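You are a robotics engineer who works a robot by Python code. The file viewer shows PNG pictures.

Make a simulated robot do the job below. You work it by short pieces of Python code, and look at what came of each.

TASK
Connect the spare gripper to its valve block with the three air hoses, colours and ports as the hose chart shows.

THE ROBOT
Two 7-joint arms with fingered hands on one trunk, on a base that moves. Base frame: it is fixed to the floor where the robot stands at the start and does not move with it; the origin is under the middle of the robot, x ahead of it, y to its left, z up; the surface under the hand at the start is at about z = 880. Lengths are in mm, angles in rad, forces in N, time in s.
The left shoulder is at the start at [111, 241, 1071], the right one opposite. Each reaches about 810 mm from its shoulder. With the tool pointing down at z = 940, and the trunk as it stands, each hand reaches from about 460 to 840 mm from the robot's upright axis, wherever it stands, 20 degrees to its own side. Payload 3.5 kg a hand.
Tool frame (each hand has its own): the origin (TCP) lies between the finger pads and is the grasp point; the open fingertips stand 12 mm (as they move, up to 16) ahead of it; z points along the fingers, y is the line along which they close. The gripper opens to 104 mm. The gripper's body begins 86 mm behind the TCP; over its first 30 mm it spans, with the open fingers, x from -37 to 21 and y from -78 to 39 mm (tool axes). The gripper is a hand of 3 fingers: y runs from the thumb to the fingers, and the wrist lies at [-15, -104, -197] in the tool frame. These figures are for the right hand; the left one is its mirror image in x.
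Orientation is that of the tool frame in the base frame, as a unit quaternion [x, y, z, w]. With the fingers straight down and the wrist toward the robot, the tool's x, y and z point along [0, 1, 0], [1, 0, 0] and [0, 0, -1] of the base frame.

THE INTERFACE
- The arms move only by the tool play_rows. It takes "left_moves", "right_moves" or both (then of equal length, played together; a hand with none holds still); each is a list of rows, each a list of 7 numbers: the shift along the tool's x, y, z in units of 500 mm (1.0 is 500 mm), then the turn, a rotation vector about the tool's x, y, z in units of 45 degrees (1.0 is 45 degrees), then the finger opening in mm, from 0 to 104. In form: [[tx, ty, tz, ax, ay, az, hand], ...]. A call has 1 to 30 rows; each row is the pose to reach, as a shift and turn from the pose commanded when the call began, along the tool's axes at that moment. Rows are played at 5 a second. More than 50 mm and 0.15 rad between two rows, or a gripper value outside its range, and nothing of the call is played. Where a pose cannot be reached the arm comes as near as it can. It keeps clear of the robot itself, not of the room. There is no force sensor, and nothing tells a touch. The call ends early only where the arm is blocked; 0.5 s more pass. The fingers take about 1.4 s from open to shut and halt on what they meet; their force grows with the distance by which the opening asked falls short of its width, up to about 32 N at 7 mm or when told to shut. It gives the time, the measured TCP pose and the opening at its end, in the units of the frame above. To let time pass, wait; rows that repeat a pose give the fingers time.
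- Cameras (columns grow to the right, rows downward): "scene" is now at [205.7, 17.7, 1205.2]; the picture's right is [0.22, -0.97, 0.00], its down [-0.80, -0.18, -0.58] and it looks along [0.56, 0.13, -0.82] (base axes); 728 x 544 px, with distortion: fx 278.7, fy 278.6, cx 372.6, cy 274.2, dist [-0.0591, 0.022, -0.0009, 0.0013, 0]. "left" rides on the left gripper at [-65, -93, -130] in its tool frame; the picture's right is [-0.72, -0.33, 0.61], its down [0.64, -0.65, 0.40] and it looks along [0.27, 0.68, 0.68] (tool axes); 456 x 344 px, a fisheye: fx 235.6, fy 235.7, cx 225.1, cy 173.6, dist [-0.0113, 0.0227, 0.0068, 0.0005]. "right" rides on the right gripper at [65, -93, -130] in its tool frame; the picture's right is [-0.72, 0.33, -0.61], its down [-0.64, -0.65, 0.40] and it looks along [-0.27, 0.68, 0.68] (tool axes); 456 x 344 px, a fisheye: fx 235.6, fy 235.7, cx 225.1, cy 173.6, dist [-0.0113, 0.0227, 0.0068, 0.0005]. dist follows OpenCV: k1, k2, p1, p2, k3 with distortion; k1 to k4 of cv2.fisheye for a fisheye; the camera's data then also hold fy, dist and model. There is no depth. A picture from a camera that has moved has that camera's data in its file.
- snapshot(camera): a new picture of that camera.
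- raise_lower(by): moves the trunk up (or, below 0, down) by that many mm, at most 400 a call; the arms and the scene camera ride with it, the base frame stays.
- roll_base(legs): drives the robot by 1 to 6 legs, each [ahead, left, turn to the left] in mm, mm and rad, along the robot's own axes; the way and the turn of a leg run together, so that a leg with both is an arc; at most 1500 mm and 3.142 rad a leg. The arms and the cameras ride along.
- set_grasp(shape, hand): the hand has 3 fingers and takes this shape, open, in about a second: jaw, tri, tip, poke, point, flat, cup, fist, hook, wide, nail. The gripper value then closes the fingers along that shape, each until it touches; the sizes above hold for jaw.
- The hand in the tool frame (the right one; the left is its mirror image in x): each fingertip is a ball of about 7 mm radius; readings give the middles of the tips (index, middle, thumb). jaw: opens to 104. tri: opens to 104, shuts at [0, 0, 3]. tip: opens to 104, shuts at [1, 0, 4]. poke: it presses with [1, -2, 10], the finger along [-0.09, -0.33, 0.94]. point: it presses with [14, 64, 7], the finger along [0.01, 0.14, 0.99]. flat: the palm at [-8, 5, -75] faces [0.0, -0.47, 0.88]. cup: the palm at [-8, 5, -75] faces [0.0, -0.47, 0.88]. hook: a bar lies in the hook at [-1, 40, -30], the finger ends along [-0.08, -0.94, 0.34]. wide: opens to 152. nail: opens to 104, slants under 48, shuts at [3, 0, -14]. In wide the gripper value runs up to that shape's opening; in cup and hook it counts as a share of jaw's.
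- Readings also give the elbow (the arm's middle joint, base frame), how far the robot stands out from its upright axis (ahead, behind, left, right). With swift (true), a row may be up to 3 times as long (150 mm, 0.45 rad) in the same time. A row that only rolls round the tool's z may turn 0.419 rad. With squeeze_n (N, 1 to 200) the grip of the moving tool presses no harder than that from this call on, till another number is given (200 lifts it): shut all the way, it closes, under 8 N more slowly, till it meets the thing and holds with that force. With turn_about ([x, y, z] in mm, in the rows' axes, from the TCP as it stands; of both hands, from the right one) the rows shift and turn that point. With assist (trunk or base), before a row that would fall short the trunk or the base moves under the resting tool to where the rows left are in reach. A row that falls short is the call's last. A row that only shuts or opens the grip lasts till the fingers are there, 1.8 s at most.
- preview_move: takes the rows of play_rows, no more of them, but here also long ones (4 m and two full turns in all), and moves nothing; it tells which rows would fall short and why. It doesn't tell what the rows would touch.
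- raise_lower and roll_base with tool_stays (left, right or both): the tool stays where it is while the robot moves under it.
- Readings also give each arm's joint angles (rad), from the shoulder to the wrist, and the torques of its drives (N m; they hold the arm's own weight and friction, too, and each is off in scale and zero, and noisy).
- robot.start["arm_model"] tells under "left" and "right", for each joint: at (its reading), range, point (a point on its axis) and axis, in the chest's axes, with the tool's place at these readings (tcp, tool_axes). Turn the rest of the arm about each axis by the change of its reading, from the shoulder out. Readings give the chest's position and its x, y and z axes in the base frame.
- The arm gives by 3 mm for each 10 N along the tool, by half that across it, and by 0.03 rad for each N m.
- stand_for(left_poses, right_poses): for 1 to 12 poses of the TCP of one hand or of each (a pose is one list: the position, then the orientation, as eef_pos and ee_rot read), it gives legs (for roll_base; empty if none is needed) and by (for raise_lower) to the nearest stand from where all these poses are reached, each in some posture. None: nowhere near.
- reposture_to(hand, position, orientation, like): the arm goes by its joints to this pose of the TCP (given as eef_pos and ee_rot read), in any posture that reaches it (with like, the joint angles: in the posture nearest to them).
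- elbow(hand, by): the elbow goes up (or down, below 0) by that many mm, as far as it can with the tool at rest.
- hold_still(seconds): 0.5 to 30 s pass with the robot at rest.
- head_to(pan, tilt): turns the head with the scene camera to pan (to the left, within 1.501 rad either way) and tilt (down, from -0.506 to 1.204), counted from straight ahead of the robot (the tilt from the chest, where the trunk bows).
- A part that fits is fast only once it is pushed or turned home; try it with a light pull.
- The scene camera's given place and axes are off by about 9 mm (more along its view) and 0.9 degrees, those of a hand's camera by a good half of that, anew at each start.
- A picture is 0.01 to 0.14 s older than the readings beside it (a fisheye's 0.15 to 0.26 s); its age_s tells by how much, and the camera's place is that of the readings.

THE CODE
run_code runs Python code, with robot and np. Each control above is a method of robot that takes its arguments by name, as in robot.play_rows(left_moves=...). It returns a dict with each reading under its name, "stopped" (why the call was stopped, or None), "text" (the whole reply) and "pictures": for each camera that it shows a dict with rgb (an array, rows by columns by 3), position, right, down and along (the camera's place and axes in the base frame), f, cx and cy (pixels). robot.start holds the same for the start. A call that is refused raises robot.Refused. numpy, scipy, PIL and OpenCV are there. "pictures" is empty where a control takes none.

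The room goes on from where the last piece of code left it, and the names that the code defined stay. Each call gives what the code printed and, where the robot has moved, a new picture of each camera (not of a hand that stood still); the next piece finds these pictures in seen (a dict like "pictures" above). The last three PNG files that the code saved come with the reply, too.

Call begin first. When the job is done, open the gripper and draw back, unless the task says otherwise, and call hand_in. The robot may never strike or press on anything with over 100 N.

Request:
begin()

```text
The code runs in /workdir/runs/start0.
t: 0.0
left_eef_pos: [463.7, 95.3, 1199.6]
left_ee_rot: [0.707, 0.707, -0.001, 0.001]
left_opening: 103.4
left_shape: jaw
left_fingertips: [[-5.7, 57.4, 3.0], [10.7, 59.4, 4.0], [-0.7, -58.7, 1.8]]
left_joint angles: [2.405, 0.421, -1.107, 1.684, 1.555, -2.011, 1.246]
left_joint torques: [10.6, 0.27, 3.88, -2.31, -0.49, 0.32, 0.11]
left_elbow: [345.4, 340.1, 1239.1]
right_eef_pos: [442.9, -259.3, 1218.0]
right_ee_rot: [0.707, 0.707, 0.0, 0.0]
right_opening: 103.7
right_shape: jaw
right_fingertips: [[6.5, 58.1, 2.7], [-11.1, 59.0, 3.9], [-0.1, -58.8, 2.2]]
right_joint angles: [2.501, 0.874, -1.14, 1.758, 1.679, -2.011, 0.911]
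right_joint torques: [8.23, -3.35, 2.99, -2.22, -0.38, 0.43, -0.01]
right_elbow: [269.7, -455.5, 1212.8]
trunk travel left (down, up): [-170.0, 584.0]
robot x, y, heading: [0.7, 0.6, 0.001]
stands out: [539.0, 240.0, 411.0, 529.0]
chest position: [91.5, -0.2, 1074.7]
chest axes: [[0.967, 0.0, -0.2547], [0.0, 1.0, 0.0], [0.2547, 0.0, 0.967]]
head pan, tilt: [0.225, 0.958]
at 0 s; pictures: scene, right, left
```

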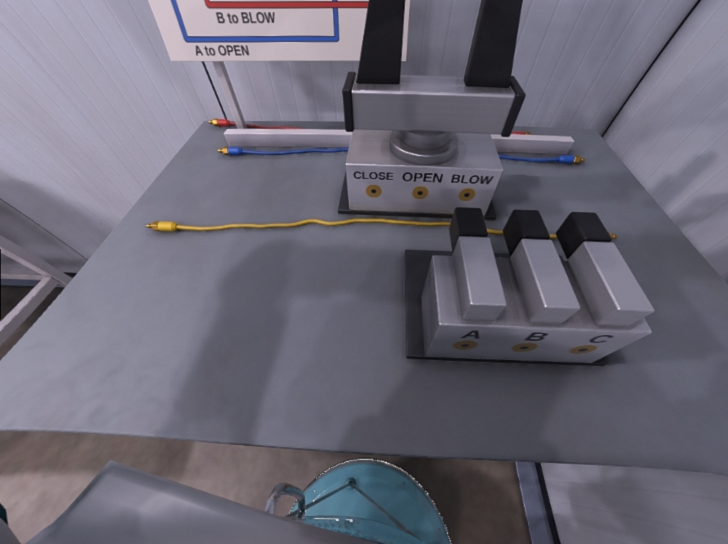

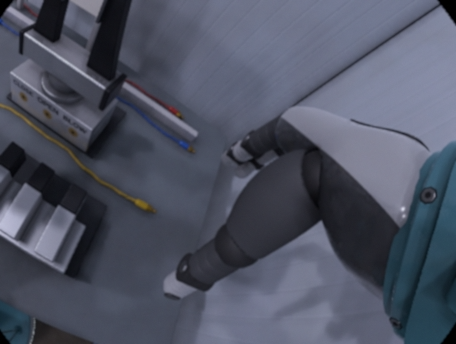

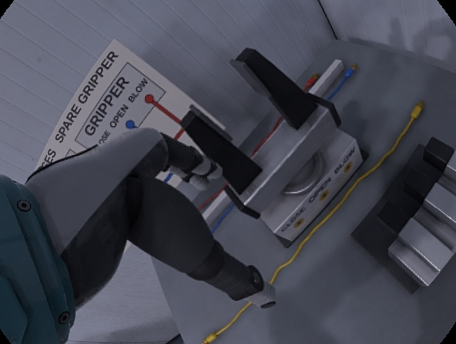

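```python
import numpy as np, cv2
from PIL import Image
print(robot.start.keys())
print(robot.start['arm_model'])
s=robot.start['pictures']['scene']
print({k:v for k,v in s.items() if k!='rgb'})
r=robot.head_to(pan=0.3,tilt=0.35)
print(r['text'])
p=robot.snapshot(camera='scene')
print(p.keys())
```

```text
dict_keys(['stopped', 'text', 't', 'left_eef_pos', 'left_ee_rot', 'left_opening', 'left_shape', 'left_fingertips', 'left_joint angles', 'left_joint torques', 'left_elbow', 'right_eef_pos', 'right_ee_rot', 'right_opening', 'right_shape', 'right_fingertips', 'right_joint angles', 'right_joint torques', 'right_elbow', 'trunk travel left (down, up)', 'robot x, y, heading', 'stands out', 'chest position', 'chest axes', 'head pan, tilt', 'pictures', 'arm_model'])
{'left': {'at': [2.40489, 0.4201, -1.10724, 1.68459, 1.55439, -2.0101, 1.24599], 'range': [[-1.15192, 2.96706], [-0.40143, 2.56563], [-2.56563, 2.56563], [0.03491, 2.51327], [-2.86234, 2.86234], [-2.00713, 2.00713], [-3.00197, 3.00197]], 'point': [[20.0, 173.5, 0.0], [20.0, 240.5, 0.0], [75.5, 277.4, 61.2], [202.6, 340.0, 220.4], [206.0, 272.6, 285.2], [176.6, 110.2, 377.9], [219.8, 110.2, 343.9]], 'axis': [[0.0, -1.0, 0.0], [-0.7407, 0.0, 0.6719], [-0.6135, -0.4078, -0.6763], [0.785, -0.4082, -0.466], [0.1552, 0.8578, -0.49], [-0.5867, -0.3191, -0.7443], [-0.7853, 0.0, 0.6191]], 'slides': [False, False, False, False, False, False, False], 'tcp': [327.8, 95.1, 213.8], 'tool_axes': [[0.0, 1.0, 0.0], [0.967, -0.0001, 0.2546], [0.2546, 0.0, -0.967]]}, 'right': {'at': [2.50053, 0.87371, -1.13987, 1.75702, 1.67866, -2.00992, 0.91106], 'range': [[-1.15192, 2.96706], [-0.40143, 2.56563], [-2.56563, 2.56563], [0.03491, 2.51327], [-2.86234, 2.86234], [-2.00713, 2.00713], [-3.00197, 3.00197]], 'point': [[20.0, -173.5, 0.0],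 [20.0, -240.5, 0.0], [54.7, -309.9, 46.6], [138.1, -455.0, 178.4], [150.3, -409.8, 259.5], [152.0, -274.5, 391.8], [195.2, -274.5, 357.8]], 'axis': [[0.0, -1.0, 0.0], [0.8015, 0.0, -0.598], [0.3839, -0.7667, 0.5145], [-0.9197, -0.2681, 0.2867], [0.0094, 0.7151, 0.6989], [0.4892, -0.6129, 0.6205], [0.7853, 0.0001, -0.6191]], 'slides': [False, False, False, False, False, False, False], 'tcp': [303.3, -259.3, 227.7], 'tool_axes': [[0.0, 1.0, 0.0001], [0.967, 0.0, 0.2547], [0.2547, 0.0001, -0.967]]}}
{'position': array([ 205.7,   17.7, 1205.2]), 'right': array([ 0.223 , -0.9748,  0.    ]), 'down': array([-0.7974, -0.1824, -0.5752]), 'along': array([ 0.5608,  0.1283, -0.818 ]), 'f': 278.7, 'cx': 372.6, 'cy': 274.2, 'fy': 278.6, 'dist': array([-0.0591,  0.022 , -0.0009,  0.0013,  0.    ]), 'model': 'radial', 'age_s': 0.034}
t: 1.4
left_eef_pos: [463.7, 95.3, 1199.6]
left_ee_rot: [0.707, 0.707, -0.001, 0.001]
left_opening: 103.4
left_shape: jaw
left_fingertips: [[-5.7, 57.4, 3.0], [10.7, 59.4, 4.0], [-0.7, -58.7, 1.8]]
left_joint angles: [2.405, 0.421, -1.107, 1.684, 1.555, -2.011, 1.246]
left_joint torques: [10.38, 0.44, 3.73, -1.93, -0.5, 0.33, 0.14]
left_elbow: [345.4, 340.1, 1239.1]
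right_eef_pos: [442.9, -259.3, 1218.0]
right_ee_rot: [0.707, 0.707, 0.0, 0.0]
right_opening: 103.7
right_shape: jaw
right_fingertips: [[6.5, 58.1, 2.7], [-11.1, 59.0, 3.9], [-0.1, -58.8, 2.2]]
right_joint angles: [2.501, 0.874, -1.14, 1.758, 1.679, -2.011, 0.911]
right_joint torques: [8.03, -3.44, 3.0, -2.18, -0.38, 0.42, -0.02]
right_elbow: [269.7, -455.5, 1212.8]
trunk travel left (down, up): [-170.0, 584.0]
robot x, y, heading: [0.7, 0.6, 0.001]
stands out: [539.0, 240.0, 411.0, 529.0]
chest position: [91.5, -0.2, 1074.7]
chest axes: [[0.967, 0.0, -0.2547], [0.0, 1.0, 0.0], [0.2547, 0.0, 0.967]]
head pan, tilt: [0.3, 0.351]
dict_keys(['stopped', 'text', 'taken', 'pictures'])
at 1 s; pictures: scene
```

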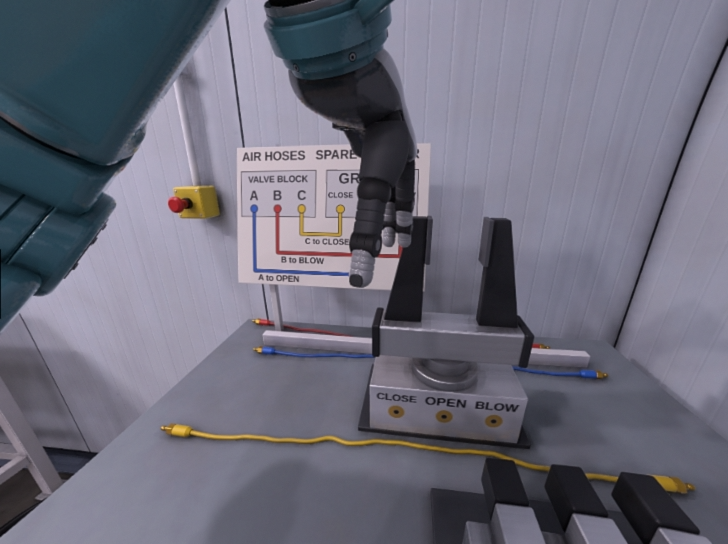

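```python
from scipy.spatial.transform import Rotation as Rot
def ray(pic,u,v):
    K=np.array([[pic['f'],0,pic['cx']],[0,pic.get('fy',pic['f']),pic['cy']],[0,0,1.]])
    pt=np.array([[[u,v]]],float)
    if pic['model']=='radial':
        n=cv2.undistortPointsIter(pt,K,np.array(pic['dist'],float),None,None,(3,100,1e-9))[0,0]
    else:
        n=cv2.fisheye.undistortPoints(pt,K,np.array(pic['dist'],float)[:4])[0,0]
    d=n[0]*pic['right']+n[1]*pic['down']+pic['along']
    return np.array(pic['position'],float),d/np.linalg.norm(d)
def onz(pic,u,v,z):
    o,d=ray(pic,u,v); return o+d*(z-o[2])/d[2]
def proj(pic,P):
    K=np.array([[pic['f'],0,pic['cx']],[0,pic.get('fy',pic['f']),pic['cy']],[0,0,1.]])
    P=np.atleast_2d(np.array(P,float))-pic['position']
    Pc=np.stack([P@pic['right'],P@pic['down'],P@pic['along']],1)
    if pic['model']=='radial':
        return cv2.projectPoints(Pc.reshape(-1,1,3),np.zeros(3),np.zeros(3),K,np.array(pic['dist'],float))[0].reshape(-1,2)
    return cv2.fisheye.projectPoints(Pc.reshape(-1,1,3),np.zeros(3),np.zeros(3),K,np.array(pic['dist'],float)[:4])[0].reshape(-1,2)
def tri(obs):
    A=np.zeros((3,3));b=np.zeros(3);rs=[]
    for pic,u,v in obs:
        o,d=ray(pic,u,v);M=np.eye(3)-np.outer(d,d);A+=M;b+=M@o;rs.append((o,M))
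    P=np.linalg.solve(A,b)
    return P,[float(np.linalg.norm(M@(P-o))) for o,M in rs]
def crop(pic,x0,y0,x1,y1,sc,name,grid=10,marks=None):
    im=pic['rgb'][y0:y1,x0:x1]
    im=cv2.resize(im,None,fx=sc,fy=sc,interpolation=cv2.INTER_CUBIC)
    im=np.ascontiguousarray(im)
    if grid:
        for x in range((x0+grid-1)//grid*grid,x1,grid):
            X=int((x-x0+.5)*sc); cv2.line(im,(X,0),(X,7),(255,255,0),1)
            if x%(grid*2)==0: cv2.putText(im,str(x),(X-12,19),0,0.4,(255,255,0),1)
        for y in range((y0+grid-1)//grid*grid,y1,grid):
            Y=int((y-y0+.5)*sc); cv2.line(im,(0,Y),(7,Y),(255,255,0),1)
            if y%(grid*2)==0: cv2.putText(im,str(y),(9,Y+4),0,0.4,(255,255,0),1)
    if marks is not None:
        for m in marks:
            cv2.drawMarker(im,(int((m[0]-x0+.5)*sc),int((m[1]-y0+.5)*sc)),(0,255,0),cv2.MARKER_CROSS,9,1)
    Image.fromarray(im).save(name)
np.set_printoptions(precision=3,suppress=True,linewidth=150)
S0=robot.start['pictures']['scene'];R0=robot.start['pictures']['right'];L0=robot.start['pictures']['left']
S1=p['pictures']['scene']
print({k:v for k,v in S1.items() if k!='rgb'})
print({k:v for k,v in R0.items() if k!='rgb'})
for n,(u,v) in dict(yl=(148,226),yr=(617,237),bl=(219,152),br=(584,160),rl=(209,122),rr=(528,133),gplate_fl=(338,212),gplate_fr=(496,220),vplate_fl=(406,358),vplate_fr=(605,365),vplate_bl=(405,250),tab_fl=(0,430),tab_fr=(727,470),tab_bl=(203,121),tab_br=(598,129)).items():
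    print(n,onz(S0,u,v,885))
crop(S0,320,100,680,380,3,'a.png')
crop(S0,130,80,400,250,4,'b.png')
crop(S1,220,130,450,300,4,'c.png')
```

```text
{'position': array([ 228.5,   31.1, 1263.1]), 'right': array([ 0.296, -0.955,  0.   ]), 'down': array([-0.328, -0.102, -0.939]), 'along': array([ 0.897,  0.278, -0.344]), 'f': 278.7, 'cx': 372.6, 'cy': 274.2, 'fy': 278.6, 'dist': array([-0.059,  0.022, -0.001,  0.001,  0.   ]), 'model': 'radial', 'age_s': 0.035}
{'position': array([ 349.4, -194.7, 1349. ]), 'right': array([ 0.326, -0.72 ,  0.613]), 'down': array([-0.653, -0.64 , -0.405]), 'along': array([ 0.684, -0.268, -0.679]), 'f': 235.6, 'cx': 225.1, 'cy': 173.6, 'fy': 235.7, 'dist': array([-0.011,  0.023,  0.007,  0.001]), 'model': 'fisheye', 'age_s': 0.213}
yl [437.015 453.764 885.   ]
yr [ 583.348 -297.75   885.   ]
bl [659.674 454.077 885.   ]
br [ 801.995 -291.794  885.   ]
rl [772.31  550.469 885.   ]
rr [ 885.287 -188.036  885.   ]
gplate_fl [536.354 152.778 885.   ]
gplate_fr [ 576.954 -105.898  885.   ]
vplate_fl [317.437   3.387 885.   ]
vplate_fr [ 358.627 -226.695  885.   ]
vplate_bl [479.219  30.527 885.   ]
tab_fl [148.262 397.956 885.   ]
tab_fr [ 277.318 -311.519  885.   ]
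tab_bl [774.008 568.156 885.   ]
tab_br [ 946.901 -352.806  885.   ]
at 1 s; pictures: a.png, b.png, c.png
```

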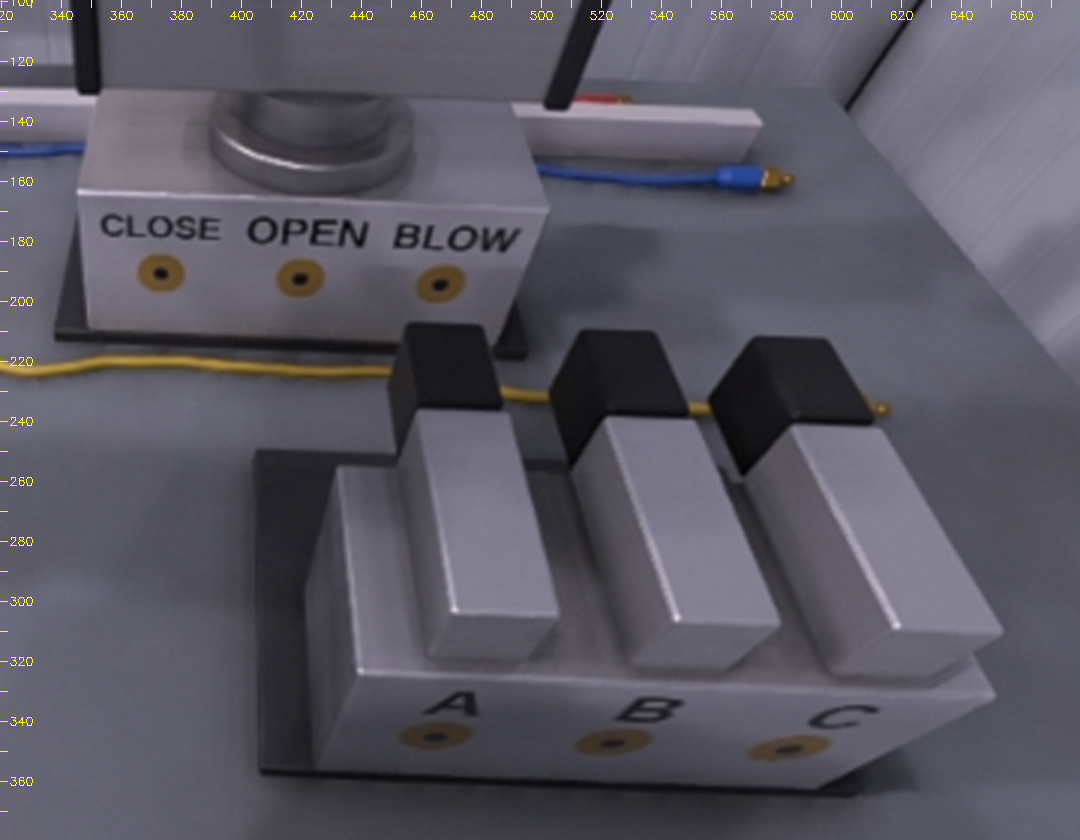

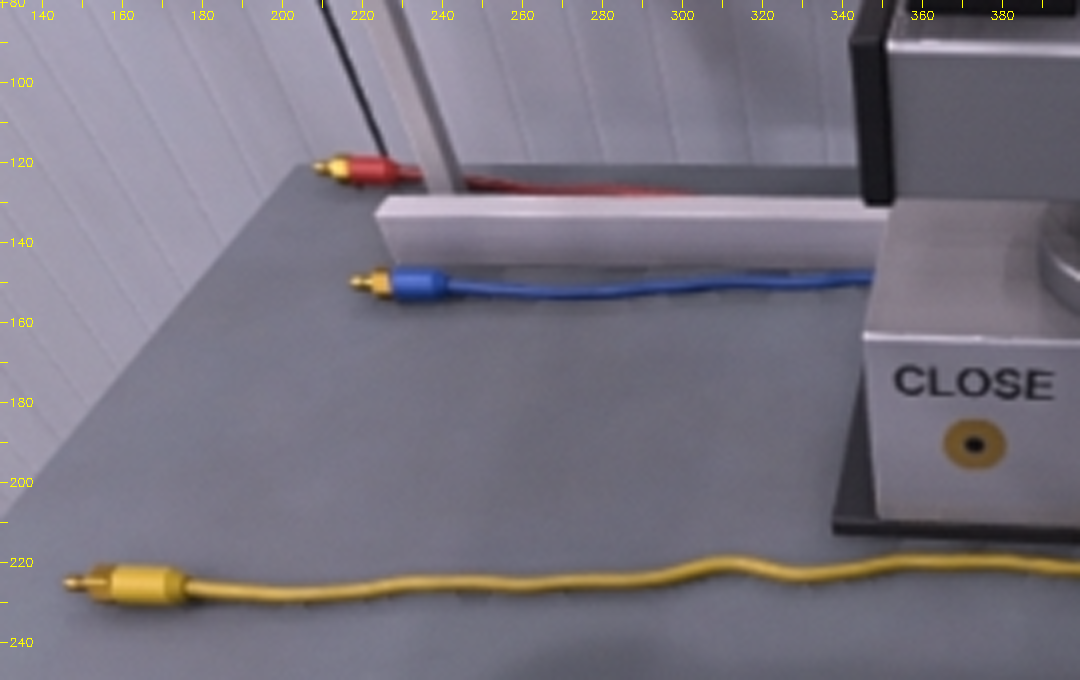

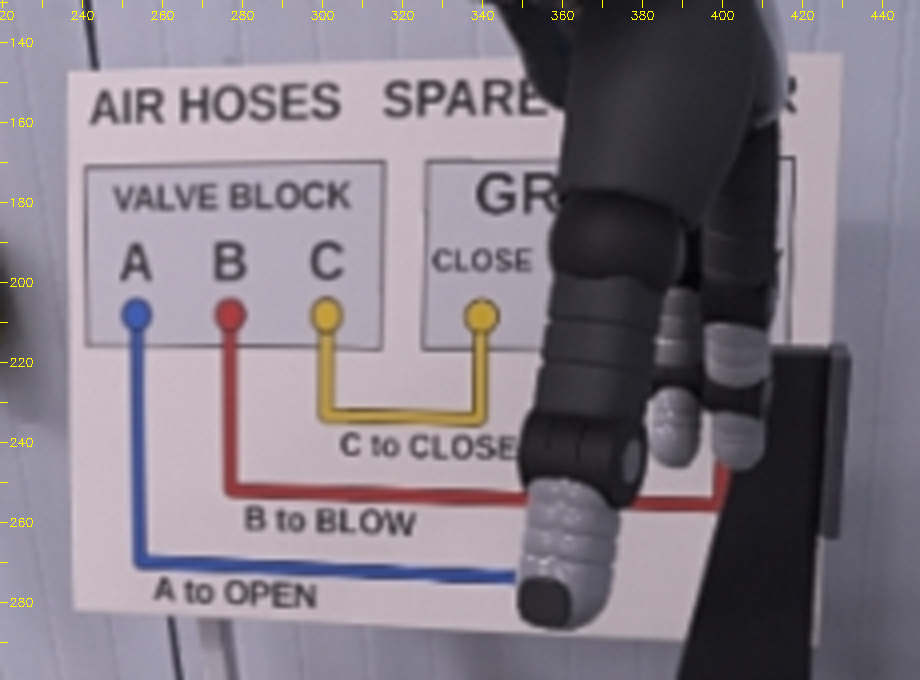

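```python
def show(r,keys=('t','left_eef_pos','left_ee_rot','left_opening','right_eef_pos','right_ee_rot','right_opening','robot x, y, heading','trunk travel left (down, up)','chest position','stopped')):
    global ST
    ST=r
    print(' | '.join(f"{k}: {r[k]}" for k in keys if k in r))
r=robot.raise_lower(by=300);show(r)
r=robot.head_to(pan=0.2,tilt=0.95);show(r)
S2=robot.snapshot(camera='scene')['pictures']['scene']
R2=robot.snapshot(camera='right')['pictures']['right']
L2=robot.snapshot(camera='left')['pictures']['left']
print(r['text'])
print({k:v for k,v in S2.items() if k!='rgb'})
crop(S2,180,120,600,420,3,'a.png')
```

```text
t: 5.7 | left_eef_pos: [461.8, 96.7, 1500.3] | left_ee_rot: [0.707, 0.707, -0.001, 0.0] | left_opening: 103.4 | right_eef_pos: [442.9, -259.2, 1518.8] | right_ee_rot: [0.706, 0.708, -0.001, -0.001] | right_opening: 103.7 | robot x, y, heading: [0.7, 0.6, 0.001] | trunk travel left (down, up): [-470.0, 284.0] | chest position: [11.2, -0.2, 1375.4] | stopped: None
t: 7.1 | left_eef_pos: [461.7, 96.6, 1500.7] | left_ee_rot: [0.707, 0.707, -0.001, 0.0] | left_opening: 103.4 | right_eef_pos: [442.9, -259.0, 1519.3] | right_ee_rot: [0.706, 0.708, 0.0, 0.0] | right_opening: 103.7 | robot x, y, heading: [0.7, 0.6, 0.001] | trunk travel left (down, up): [-470.0, 284.0] | chest position: [11.3, -0.1, 1375.5] | stopped: None
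t: 7.1
left_eef_pos: [461.7, 96.6, 1500.7]
left_ee_rot: [0.707, 0.707, -0.001, 0.0]
left_opening: 103.4
left_shape: jaw
left_fingertips: [[-5.7, 57.4, 3.0], [10.7, 59.4, 4.0], [-0.7, -58.7, 1.8]]
left_joint angles: [2.025, 0.307, -1.012, 1.424, 1.26, -2.009, 0.986]
left_joint torques: [12.47, 0.61, 3.81, -0.85, -0.41, 0.43, 0.12]
left_elbow: [294.5, 309.4, 1508.8]
right_eef_pos: [442.9, -259.0, 1519.3]
right_ee_rot: [0.706, 0.708, 0.0, 0.0]
right_opening: 103.7
right_shape: jaw
right_fingertips: [[6.5, 58.1, 2.7], [-11.1, 59.0, 3.9], [-0.1, -58.8, 2.2]]
right_joint angles: [2.077, 0.723, -1.007, 1.52, 1.407, -2.007, 0.723]
right_joint torques: [10.67, -2.34, 3.46, -0.88, -0.32, 0.49, -0.02]
right_elbow: [239.3, -422.3, 1499.1]
trunk travel left (down, up): [-470.0, 284.0]
robot x, y, heading: [0.7, 0.6, 0.001]
stands out: [539.0, 240.0, 384.0, 498.0]
chest position: [11.3, -0.1, 1375.5]
chest axes: [[0.9995, 0.0, -0.0318], [0.0, 1.0, 0.0], [0.0318, 0.0, 0.9995]]
head pan, tilt: [0.201, 0.948]
{'position': array([ 103.5,   16. , 1511.4]), 'right': array([ 0.2 , -0.98,  0.  ]), 'down': array([-0.795, -0.162, -0.584]), 'along': array([ 0.572,  0.117, -0.812]), 'f': 278.7, 'cx': 372.6, 'cy': 274.2, 'fy': 278.6, 'dist': array([-0.059,  0.022, -0.001,  0.001,  0.   ]), 'model': 'radial', 'age_s': 0.046}
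at 7 s; pictures: scene, right, left, a.png
```

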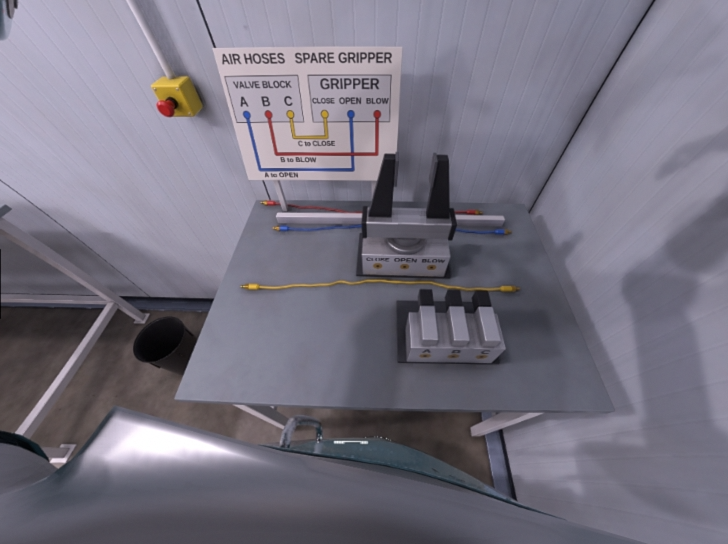

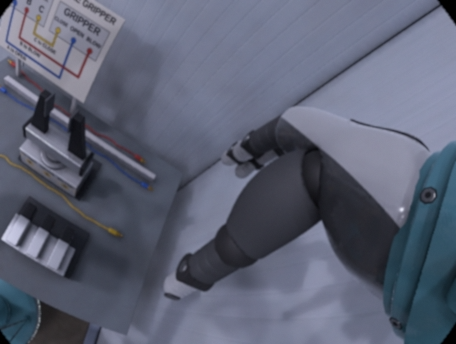

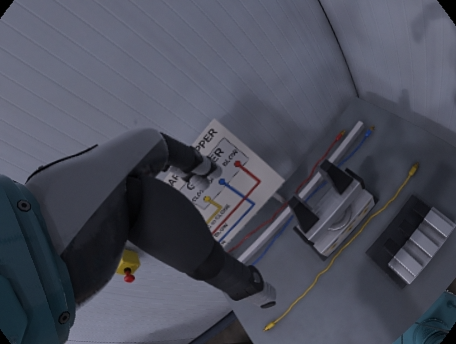

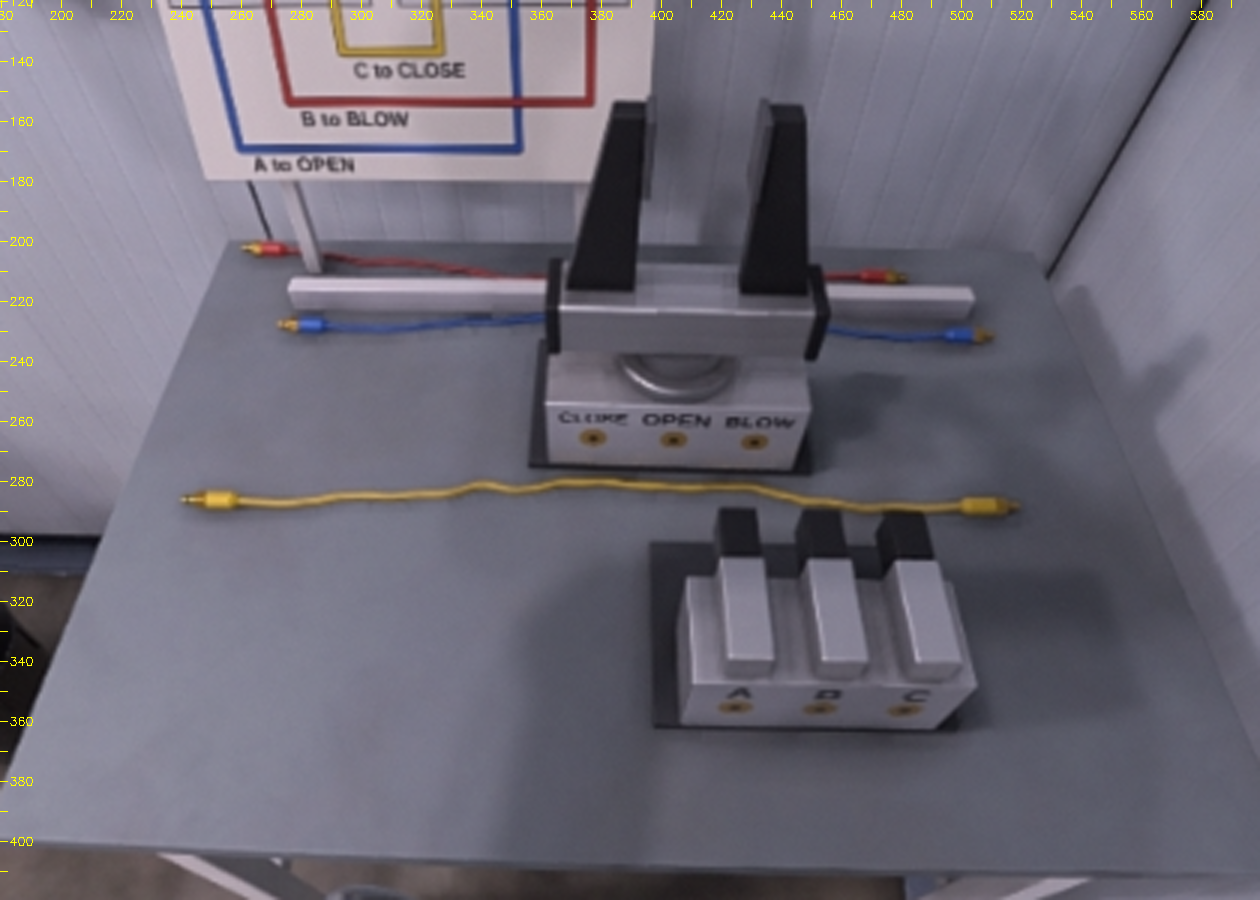

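```python
pts=dict(CLOSE=((373.2,190.5),(377.3,265.3)),OPEN=((419.7,192.6),(404,266)),BLOW=((466.3,194.5),(430.7,266.8)),
A=((464.7,345.2),(424.5,355)),B=((523.8,347.3),(452.8,355.6)),C=((582.8,349.4),(481,356.2)),
yl=((145.5,225),(239.5,285.7)),yr=((616,236),(519,288.3)),bl=((217,149.7),(272,227.3)),br=((584,159.7),(510.5,231.5)),rl=((208,121),(259.5,202)),rr=((529,133),(482,212)),
gplate_fl=((338,212),(355.5,275)),gplate_fr=((495,219),(450,277)),vplate_fl=((406,357),(397,361.5)),vplate_bl=((404,250),(396,300)),
gtop_fl=((346,163),(361,253.5)),gtop_fr=((502,169.5),(449.5,255.5)),vtop_fl=((438.5,323),(409.5,347.5)),vtop_fr=((651,331),(505,348.5)),vtop_bl=((432,255),(408,311.5)),
valveA_fl=((470.5,303.3),(421.5,339.5)),valveC_fr=((653,310),(500,340.5)),coilA_bl=((455,207.5),(418.5,289)),coilC_br=((595,213),(488,290)),
rail_l=((223,133),(275.5,217)),rail_r=((573.5,141),(504,219.5)),tab_bl=((204,120.5),(255,199.5)),tab_br=((596,129),(523.5,203.5)),
gbar_tl=((352,90),(367,223)),)
W={}
for n,(a,b) in pts.items():
    P,e=tri([(S0,*a),(S2,*b)]);W[n]=P
    print(n,P.round(1),np.round(e,1))
for n,(u,v) in dict(tab_fl=(176,398),tab_fr=(613,411),tab_bl=(255,199.5),tab_br=(523.5,203.5),post1=(284.5,211)).items():
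    W[n+'2']=onz(S2,u,v,880);print(n,W[n+'2'])
```

```text
CLOSE [537.5  92.3 938.7] [0.4 0.4]
OPEN [550.8  24.2 936.7] [0.3 0.3]
BLOW [561.6 -44.1 937.4] [0.3 0.3]
A [326.4 -51.2 932.8] [0.6 0.6]
B [ 336.3 -110.4  934. ] [0.7 0.7]
C [ 345.9 -169.3  935.6] [0.8 0.8]
yl [431.2 448.1 893.3] [0.8 0.8]
yr [ 569.5 -284.9  897.5] [1.1 1.1]
bl [653.  450.  894.6] [0. 0.]
br [ 783.2 -282.   895.5] [0.3 0.3]
rl [762.6 544.6 891.8] [1.3 1.3]
rr [ 856.8 -189.4  897.1] [7.7 7.7]
gplate_fl [527.8 149.7 893. ] [0.3 0.3]
gplate_fr [ 578.7 -104.8  885. ] [0.5 0.5]
vplate_fl [315.1   3.5 892.6] [0.9 0.9]
vplate_bl [470.1  30.6 895.4] [0.9 0.9]
gtop_fl [534.7 132.  980.5] [1.1 1.1]
gtop_fr [574.7 -82.7 977.5] [0.8 0.8]
vtop_fl [ 308.2  -12.8 1004.4] [1.2 1.2]
vtop_fr [ 353.3 -202.8  979.7] [1.5 1.5]
vtop_bl [395.   -1.6 983.1] [0.1 0.1]
valveA_fl [ 320.6  -31.9 1022.3] [0.9 0.9]
valveC_fr [ 354.1 -181.9 1009.4] [1.5 1.5]
coilA_bl [ 435.3  -15.5 1014.8] [0.2 0.2]
coilC_br [ 466.9 -162.3 1009.5] [1.5 1.5]
rail_l [678.6 441.6 916.9] [1. 1.]
rail_r [ 811.  -256.5  915.6] [0.7 0.7]
tab_bl [785.5 577.4 879.2] [1.3 1.3]
tab_br [ 939.1 -343.8  888.3] [0.9 0.9]
gbar_tl [ 554.   121.6 1067.2] [0.9 0.9]
tab_fl [138.421 459.268 880.   ]
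tab_fr [ 299.537 -462.997  880.   ]
tab_bl [783.395 577.204 880.   ]
tab_br [ 950.828 -347.854  880.   ]
post1 [746.622 450.211 880.   ]
at 7 s; pictures: none, as the robot has not moved
```

```python
TH=np.radians(10.0)
def T2(P):
    P=np.array(P,float);c,s=np.cos(TH),np.sin(TH);return np.array([P[...,0]*c+P[...,1]*s,-P[...,0]*s+P[...,1]*c,P[...,2]]).T
def B2(P):
    P=np.array(P,float);c,s=np.cos(TH),np.sin(TH);return np.array([P[...,0]*c-P[...,1]*s,P[...,0]*s+P[...,1]*c,P[...,2]]).T
for n in W: print(n,T2(W[n]).round(0))
for n,(u,v) in dict(wallR1=(497,445),wallR2=(512,495),wallB1=(110,297),wallB2=(210,299),bin=(165,360),leg=(140,320),leg2=(55,460)).items():
    print(n,T2(onz(S2,u,v,0)).round(0))
for n,a,b in [('chart_bl',(171,60),(247.5,179.5)),('chart_br',(407,61),(396,180)),('post_top',(218,62),(276,180))]:
    P,e=tri([(S0,*a),(S2,*b)]);print(n,T2(P).round(0),e)
for n,a,b in [('chart_tl',(236.5,147),(213,47.5)),('chart_tr',(430,143),(403,47)),('fingL',(415,216),(384,154)),('fingR',(510,219),(447,155)),('estop',(175,204),(166,106))]:
    P,e=tri([(S1,*a),(S2,*b)]);print(n,T2(P).round(0),e)
robot.head_to(pan=-1.5,tilt=0.8);a=robot.snapshot(camera='scene')['pictures']['scene'];SR=a;Image.fromarray(a['rgb']).save('a.png')
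robot.head_to(pan=1.5,tilt=0.8);a=robot.snapshot(camera='scene')['pictures']['scene'];SL=a;Image.fromarray(a['rgb']).save('b.png')
r=robot.head_to(pan=0.2,tilt=0.95)
```

```text
CLOSE [545.  -2. 939.]
OPEN [547. -72. 937.]
BLOW [ 545. -141.  937.]
A [ 313. -107.  933.]
B [ 312. -167.  934.]
C [ 311. -227.  936.]
yl [502. 366. 893.]
yr [ 511. -379.  897.]
bl [721. 330. 895.]
br [ 722. -414.  896.]
rl [846. 404. 892.]
rr [ 811. -335.  897.]
gplate_fl [546.  56. 893.]
gplate_fr [ 552. -204.  885.]
vplate_fl [311. -51. 893.]
vplate_bl [468. -52. 895.]
gtop_fl [549.  37. 981.]
gtop_fr [ 552. -181.  977.]
vtop_fl [ 301.  -66. 1004.]
vtop_fr [ 313. -261.  980.]
vtop_bl [389. -70. 983.]
valveA_fl [ 310.  -87. 1022.]
valveC_fr [ 317. -241. 1009.]
coilA_bl [ 426.  -91. 1015.]
coilC_br [ 432. -241. 1010.]
rail_l [745. 317. 917.]
rail_r [ 754. -393.  916.]
tab_bl [874. 432. 879.]
tab_br [ 865. -502.  888.]
gbar_tl [ 567.   24. 1067.]
tab_fl2 [216. 428. 880.]
tab_fr2 [ 215. -508.  880.]
tab_bl2 [872. 432. 880.]
tab_br2 [ 876. -508.  880.]
post12 [813. 314. 880.]
wallR1 [ 212. -586.    0.]
wallR2 [  22. -610.    0.]
wallB1 [ 961. 1743.    0.]
wallB2 [ 968. 1062.   -0.]
bin [ 566. 1178.    0.]
leg [ 805. 1453.    0.]
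leg2 [  91. 1471.    0.]
chart_bl [ 774.  373. 1034.] [1.387003599850626, 1.3870035998505539]
chart_br [ 775.  -49. 1035.] [0.9270236881543925, 0.9270236881544325]
post_top [ 778.  291. 1029.] [2.2694312992043018, 2.269431299204171]
chart_tl [ 853.  375. 1321.] [0.9356752430883734, 0.9356752430881773]
chart_tr [ 855.  -48. 1321.] [0.8520961440256654, 0.852096144025656]
fingL [ 616.  -15. 1208.] [3.4393829357977888, 3.439382935797683]
fingR [ 614. -138. 1208.] [3.5086572213518163, 3.5086572213518887]
estop [ 855.  562. 1197.] [3.528633029387687, 3.5286330293876134]
at 14 s; pictures: scene, a.png, b.png
```

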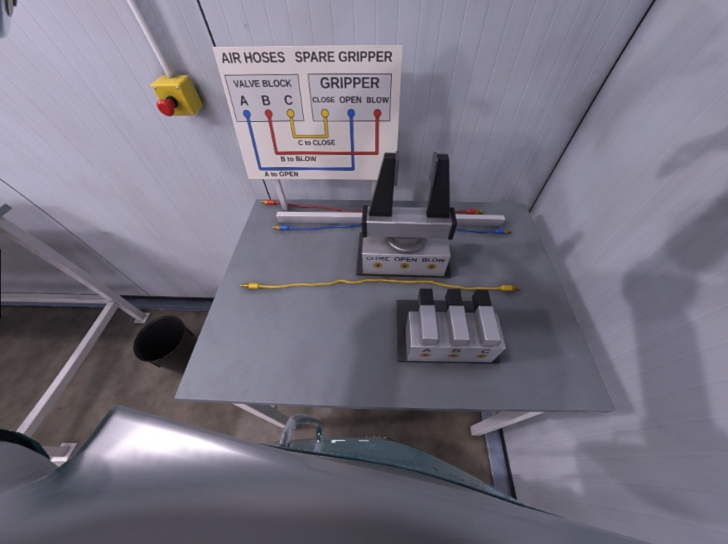

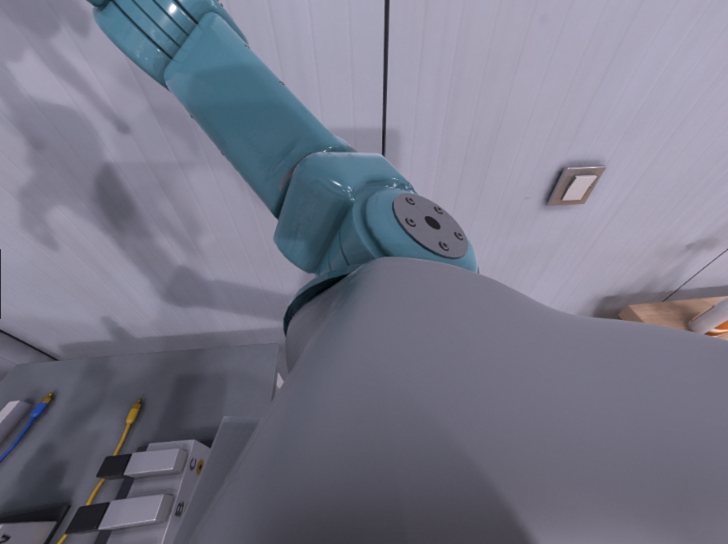

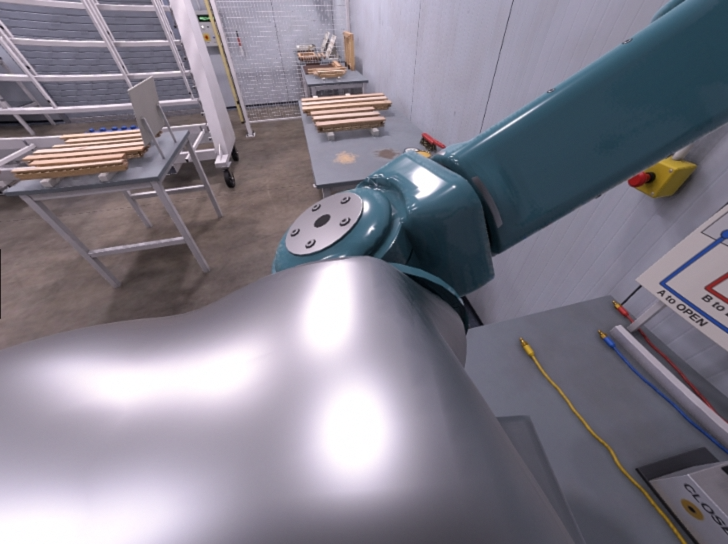

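```python
def onV(pic,u,v,V):
    o,d=ray(pic,u,v);o=T2(o);d=T2(d);return o+d*(V-o[1])/d[1]
def onU(pic,u,v,U):
    o,d=ray(pic,u,v);o=T2(o);d=T2(d);return o+d*(U-o[0])/d[0]
for V in (-620,-660):
    print(V,'switch',onV(SR,577,185,V),'wood',onV(SR,628,305,V),'corner',onV(S2,600,80,V),onV(S2,545,185,V),onV(S0,640,85,V))
# vertical corner line from two views
def tool(yaw,tilt=0,hand='left'):
    # yaw: direction of tool y in the table frame (deg), tool down
    a=TH+np.radians(yaw)
    y=np.array([np.cos(a),np.sin(a),0]);z=np.array([0,0,-1.]);x=np.cross(y,z)
    return Rot.from_matrix(np.stack([x,y,z],1))
def pose(Pt,R): return list(map(float,B2(Pt)))+list(map(float,R.as_quat()))
print(robot.stand_for(left_poses=[pose([505,-2,935],tool(-90)),pose([505,-141,935],tool(-90))])['text'])
print(robot.stand_for(left_poses=[pose([270,-107,935],tool(-90)),pose([270,-227,935],tool(-90))])['text'])
print(robot.stand_for(left_poses=[pose([502,335,890],tool(0))])['text'])
print(robot.stand_for(right_poses=[pose([811,-300,890],tool(0))])['text'])
print(robot.stand_for(left_poses=[pose([811,-300,890],tool(0))])['text'])
print(robot.stand_for(right_poses=[pose([505,-2,935],tool(90)),pose([505,-141,935],tool(90))])['text'])
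print(robot.stand_for(right_poses=[pose([270,-107,935],tool(90)),pose([270,-227,935],tool(90))])['text'])
```

```text
-620 switch [-508.123 -620.    1221.264] wood [-1015.09   -620.      705.954] corner [1009.644 -620.    1215.249] [ 982.521 -620.     882.044] [ 978.198 -620.     938.475]
-660 switch [-547.873 -660.    1198.278] wood [-1093.345  -660.      643.828] corner [1068.237 -660.    1196.074] [1039.357 -660.     841.295] [1029.555 -660.     920.744]
legs: [[75.0, 0.0, 0.0]]
by: -100.0
legs: []
by: -100.0
legs: []
by: 0.0
legs: [[150.0, 0.0, 0.0], [0.0, 0.0, 0.524]]
by: -100.0
legs: [[75.0, -75.0, 0.0], [0.0, 0.0, -1.047]]
by: -200.0
legs: [[75.0, 75.0, 0.0]]
by: -100.0
legs: []
by: 0.0
at 14 s; pictures: scene
```

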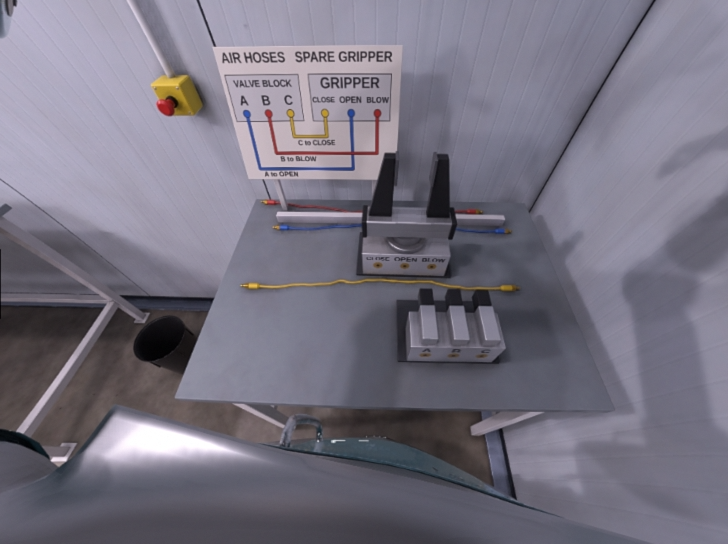

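```python
AM=robot.start['arm_model']
def fk(hand,q):
    m=AM[hand];R=np.eye(3);t=np.zeros(3);P=[]
    for i in range(7):
        p=np.array(m['point'][i]);a=np.array(m['axis'][i]);a=a/np.linalg.norm(a)
        P.append(R@p+t)
        Ri=Rot.from_rotvec(a*(q[i]-m['at'][i])).as_matrix()
        t=R@(p-Ri@p)+t;R=R@Ri
    return R@np.array(m['tcp'])+t,R@np.array(m['tool_axes']).T,np.array(P)
def chest(r=None):
    r=r or ST
    return np.array(r['chest position']),np.array(r['chest axes']).T
def fkw(hand,q,ch=None):
    c,Rc=ch or chest();p,R,P=fk(hand,q);return Rc@p+c,Rc@R,P@Rc.T+c
show(r)
for h in('left','right'):
    p_,R_,P_=fkw(h,r[h+'_joint angles']);print(p_,r[h+'_eef_pos'],P_[3],r[h+'_elbow'],Rot.from_matrix(R_).as_quat())
r=robot.roll_base(legs=[[0,0,0.174]]);show(r)
r=robot.raise_lower(by=-130);show(r)
print(r['text'])
```

```text
t: 14.1 | left_eef_pos: [463.1, 94.5, 1498.1] | left_ee_rot: [0.707, 0.707, -0.001, 0.0] | left_opening: 103.4 | right_eef_pos: [442.2, -260.1, 1518.7] | right_ee_rot: [0.706, 0.708, 0.0, 0.0] | right_opening: 103.7 | robot x, y, heading: [0.7, 0.6, 0.001] | trunk travel left (down, up): [-470.0, 284.0] | chest position: [11.3, -0.1, 1375.5] | stopped: None
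[ 463.218   95.542 1498.978] [463.1, 94.5, 1498.1] [ 294.058  308.269 1509.648] [294.5, 309.4, 1508.8] [ 0.706  0.708 -0.    -0.001]
[ 442.553 -259.626 1518.595] [442.2, -260.1, 1518.7] [ 239.706 -421.959 1499.19 ] [239.3, -422.3, 1499.1] [ 0.707  0.708 -0.    -0.001]
t: 15.3 | left_eef_pos: [440.4, 172.3, 1499.3] | left_ee_rot: [0.643, 0.766, 0.0, 0.0] | left_opening: 103.4 | right_eef_pos: [482.2, -179.1, 1518.7] | right_ee_rot: [0.643, 0.766, 0.0, 0.001] | right_opening: 103.7 | robot x, y, heading: [-5.0, -2.2, 0.175] | trunk travel left (down, up): [-470.0, 284.0] | chest position: [11.7, 0.7, 1376.1] | stopped: None
t: 17.5 | left_eef_pos: [439.4, 173.4, 1369.8] | left_ee_rot: [0.643, 0.766, 0.0, 0.0] | left_opening: 103.4 | right_eef_pos: [480.0, -178.9, 1389.8] | right_ee_rot: [0.643, 0.766, 0.0, 0.001] | right_opening: 103.7 | robot x, y, heading: [-5.1, -2.1, 0.175] | trunk travel left (down, up): [-340.0, 414.0] | chest position: [33.3, 6.1, 1247.2] | stopped: None
t: 17.5
left_eef_pos: [439.4, 173.4, 1369.8]
left_ee_rot: [0.643, 0.766, 0.0, 0.0]
left_opening: 103.4
left_shape: jaw
left_fingertips: [[-5.7, 57.4, 3.0], [10.7, 59.4, 4.0], [-0.7, -58.7, 1.8]]
left_joint angles: [2.133, 0.346, -1.051, 1.511, 1.354, -2.011, 1.072]
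left_joint torques: [11.36, 1.03, 3.85, -0.97, -0.45, 0.5, 0.21]
left_elbow: [248.5, 369.2, 1389.5]
right_eef_pos: [480.0, -178.9, 1389.8]
right_ee_rot: [0.643, 0.766, 0.0, 0.001]
right_opening: 103.7
right_shape: jaw
right_fingertips: [[6.5, 58.1, 2.7], [-11.1, 59.0, 3.9], [-0.1, -58.8, 2.2]]
right_joint angles: [2.192, 0.771, -1.047, 1.599, 1.491, -2.011, 0.785]
right_joint torques: [9.52, -2.06, 3.21, -1.09, -0.38, 0.56, 0.02]
right_elbow: [321.1, -385.9, 1373.4]
trunk travel left (down, up): [-340.0, 414.0]
robot x, y, heading: [-5.1, -2.1, 0.175]
stands out: [539.0, 240.0, 394.0, 509.0]
chest position: [33.3, 6.1, 1247.2]
chest axes: [[0.9805, 0.1708, -0.0969], [-0.1716, 0.9852, 0.0], [0.0955, 0.0167, 0.9953]]
head pan, tilt: [0.201, 0.949]
at 17 s; pictures: scene, right, left
```

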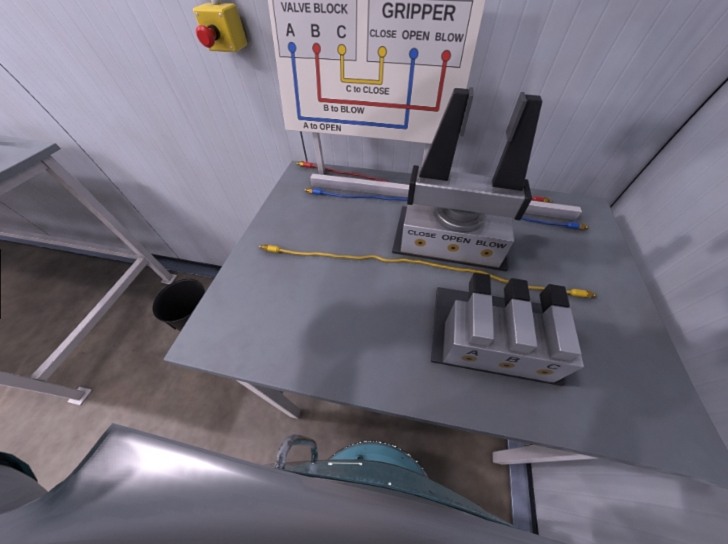

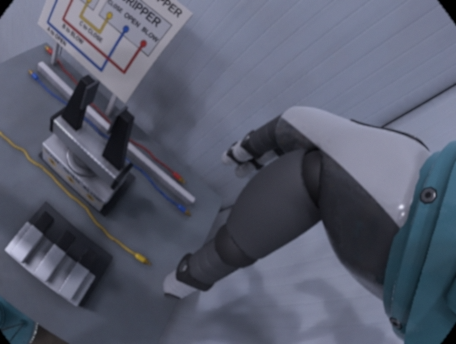

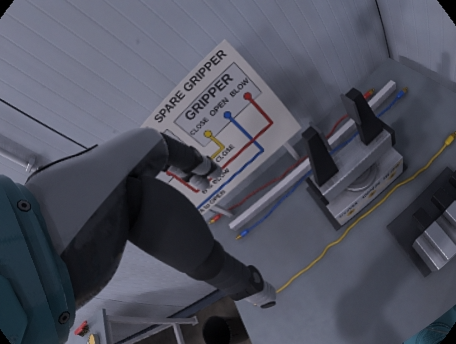

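```python
from scipy.spatial.transform import Slerp
OPEN={'left':104.,'right':104.}
def cur(hand):
    return np.array(ST[hand+'_eef_pos'],float),Rot.from_quat(ST[hand+'_ee_rot'])
def mkrows(hand,wps,step=25,astep=0.1):
    # wps: list of (P table frame, Rot or None, opening or None)
    p0,R0_=cur(hand);rows=[];p,R=p0,R0_;o=OPEN[hand]
    for w in wps:
        P=B2(w[0]) if w[0] is not None else p
        Rn=w[1] if len(w)>1 and w[1] is not None else R
        on=w[2] if len(w)>2 and w[2] is not None else o
        ang=(R.inv()*Rn).magnitude()
        n=int(max(1,np.ceil(np.linalg.norm(P-p)/step),np.ceil(ang/astep)))
        rv=(R.inv()*Rn).as_rotvec()
        for i in range(1,n+1):
            s=i/n;pi=p+(P-p)*s;Ri=R*Rot.from_rotvec(rv*s)
            rows.append((pi,Ri,o+(on-o)*s))
        p,R,o=P,Rn,on
    return rows
def relrows(p0,R0_,rows):
    return [[float(x) for x in list(R0_.inv().apply(p-p0)/500)+list((R0_.inv()*R).as_rotvec()/(np.pi/4))+[o]] for p,R,o in rows]
def brief(r,hand):
    p,R=np.array(r[hand+'_eef_pos']),Rot.from_quat(r[hand+'_ee_rot'])
    y=T2(R.apply([0,1,0]));z=T2(R.apply([0,0,1]))
    print(hand,'t',r['t'],'UVz',T2(p).round(1),'yaw',round(np.degrees(np.arctan2(y[1],y[0])),1),'zdir',z.round(3),'open',r[hand+'_opening'],'elbow',T2(r[hand+'_elbow']).round(0),'q',r[hand+'_joint angles'],'stop',r['stopped'])
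def prev(hand,wps,step=60,astep=0.3):
    rows=mkrows(hand,wps,step,astep);p0,R0_=cur(hand)
    r=robot.preview_move(**{hand+'_moves':relrows(p0,R0_,rows)[:30]});print(len(rows),r['text']);return r
LAST={}
def go(hand,wps,step=25,astep=0.1,quiet=False,**kw):
    global ST
    rows=mkrows(hand,wps,step,astep);p0,R0_=cur(hand)
    while rows:
        ch,rows=rows[:30],rows[30:]
        r=robot.play_rows(**{hand+'_moves':relrows(p0,R0_,ch)},**kw);ST=r
        p0,R0_=ch[-1][0],ch[-1][1];OPEN[hand]=ch[-1][2]
        err=np.linalg.norm(np.array(r[hand+'_eef_pos'])-p0)
        if r['stopped'] or err>8:
            print('!! stopped/err',r['stopped'],round(err,1));print(r['text'][:600]);break
    if not quiet: brief(r,hand)
    return r
def snap(cam):
    p=robot.snapshot(camera=cam)['pictures'][cam];p=dict(p);p['cam']=cam
    if cam!='scene': p['pose']=cur(cam)
    p['base']=list(ST['robot x, y, heading'])
    return p
brief(ST,'left');brief(ST,'right')
prev('left',[([400,150,1200],tool(0)),([380,120,1080],tool(-90))])
prev('left',[([400,150,1200],tool(0)),([380,120,1080],tool(-90)),([470,-2,1050],None),([470,-2,935],None),([510,-2,935],None),([510,-141,935],None),([270,-107,935],None),([270,-227,935],None),([230,-227,935],None)],step=100,astep=0.5)
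```

```text
left t 17.5 UVz [ 462.8   94.5 1369.8] yaw -0.0 zdir [ 0.  0. -1.] open 103.4 elbow [ 309.  320. 1390.] q [2.133, 0.346, -1.051, 1.511, 1.354, -2.011, 1.072] stop None
right t 17.5 UVz [ 441.6 -259.5 1389.8] yaw -0.0 zdir [ 0.001 -0.002 -1.   ] open 103.7 elbow [ 249. -436. 1373.] q [2.192, 0.771, -1.047, 1.599, 1.491, -2.011, 0.785] stop None
10 every row is in reach
left fingertips at the last pose, as now bent (base frame): [[358.0, 126.0, 1076.0], [375.0, 127.0, 1075.0], [344.0, 242.0, 1077.0]]
19 left hand would fall short: row 19 (row 19: the arm would meet the robot's body; short by 4.0 mm and 0.0 rad; the last pose is in reach with the trunk moved by 50.0 mm; with assist the robot looks for a place from which the rows are in reach)
left fingertips at the last pose, as now bent (base frame): [[270.0, -242.0, 932.0], [287.0, -240.0, 931.0], [255.0, -126.0, 933.0]]
at 17 s; pictures: scene
```

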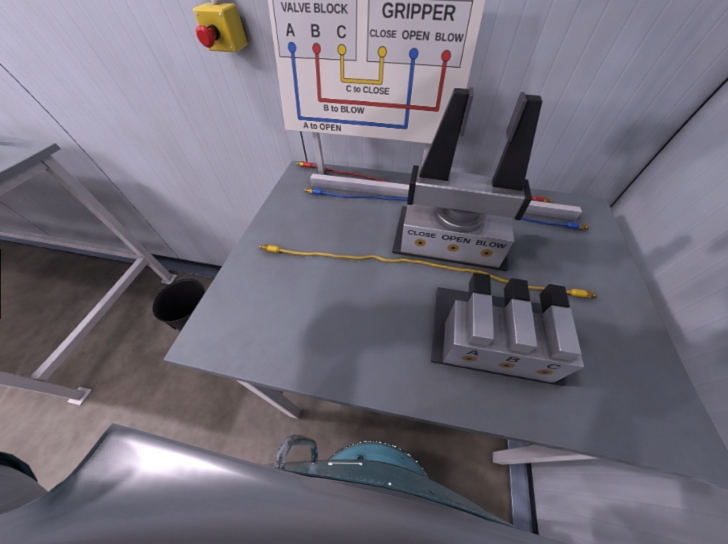

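```python
go('left',[([400,150,1200],tool(0),60),([400,120,1060],tool(-90),40)])
r=robot.head_to(pan=-0.05,tilt=0.95);ST=r
```

```text
left t 22.8 UVz [ 399.6  120.1 1060.7] yaw -90.1 zdir [ 0.002  0.002 -1.   ] open 39.5 elbow [ 265.  457. 1222.] q [1.545, 0.897, -1.358, 2.016, 1.848, -1.134, -0.51] stop None
at 24 s; pictures: scene, left
```

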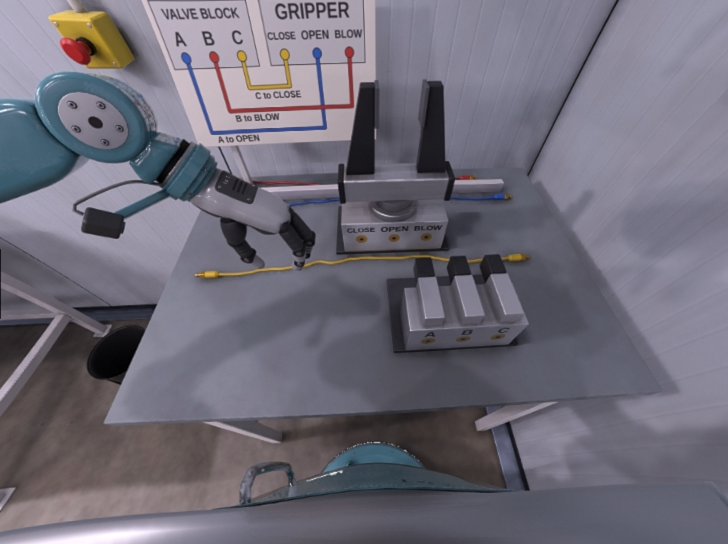

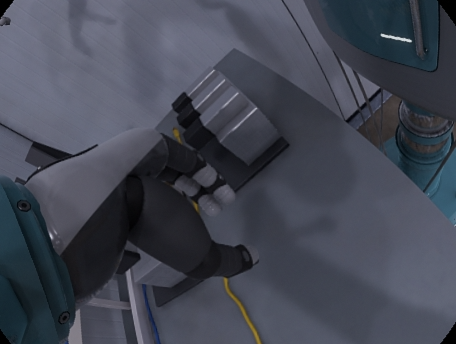

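```python
a=snap('left');p_,R_=a['pose']
m=proj(a,p_+R_.apply([[x,0,3] for x in range(-30,71,10)]));print(m)
crop(a,120,110,320,310,5,'a.png',marks=m)
s=snap('scene');crop(s,60,60,360,300,4,'b.png')
print(ST['left_fingertips'])
```

```text
[[263.624 192.394]
 [252.904 201.192]
 [242.451 209.658]
 [232.321 217.756]
 [222.56  225.462]
 [213.201 232.763]
 [204.264 239.655]
 [195.76  246.142]
 [187.689 252.235]
 [180.046 257.949]
 [172.819 263.302]]
[[-6.5, 28.1, 3.9], [10.6, 27.2, 3.6], [0.3, -27.9, 2.2]]
at 24 s; pictures: a.png, b.png
```

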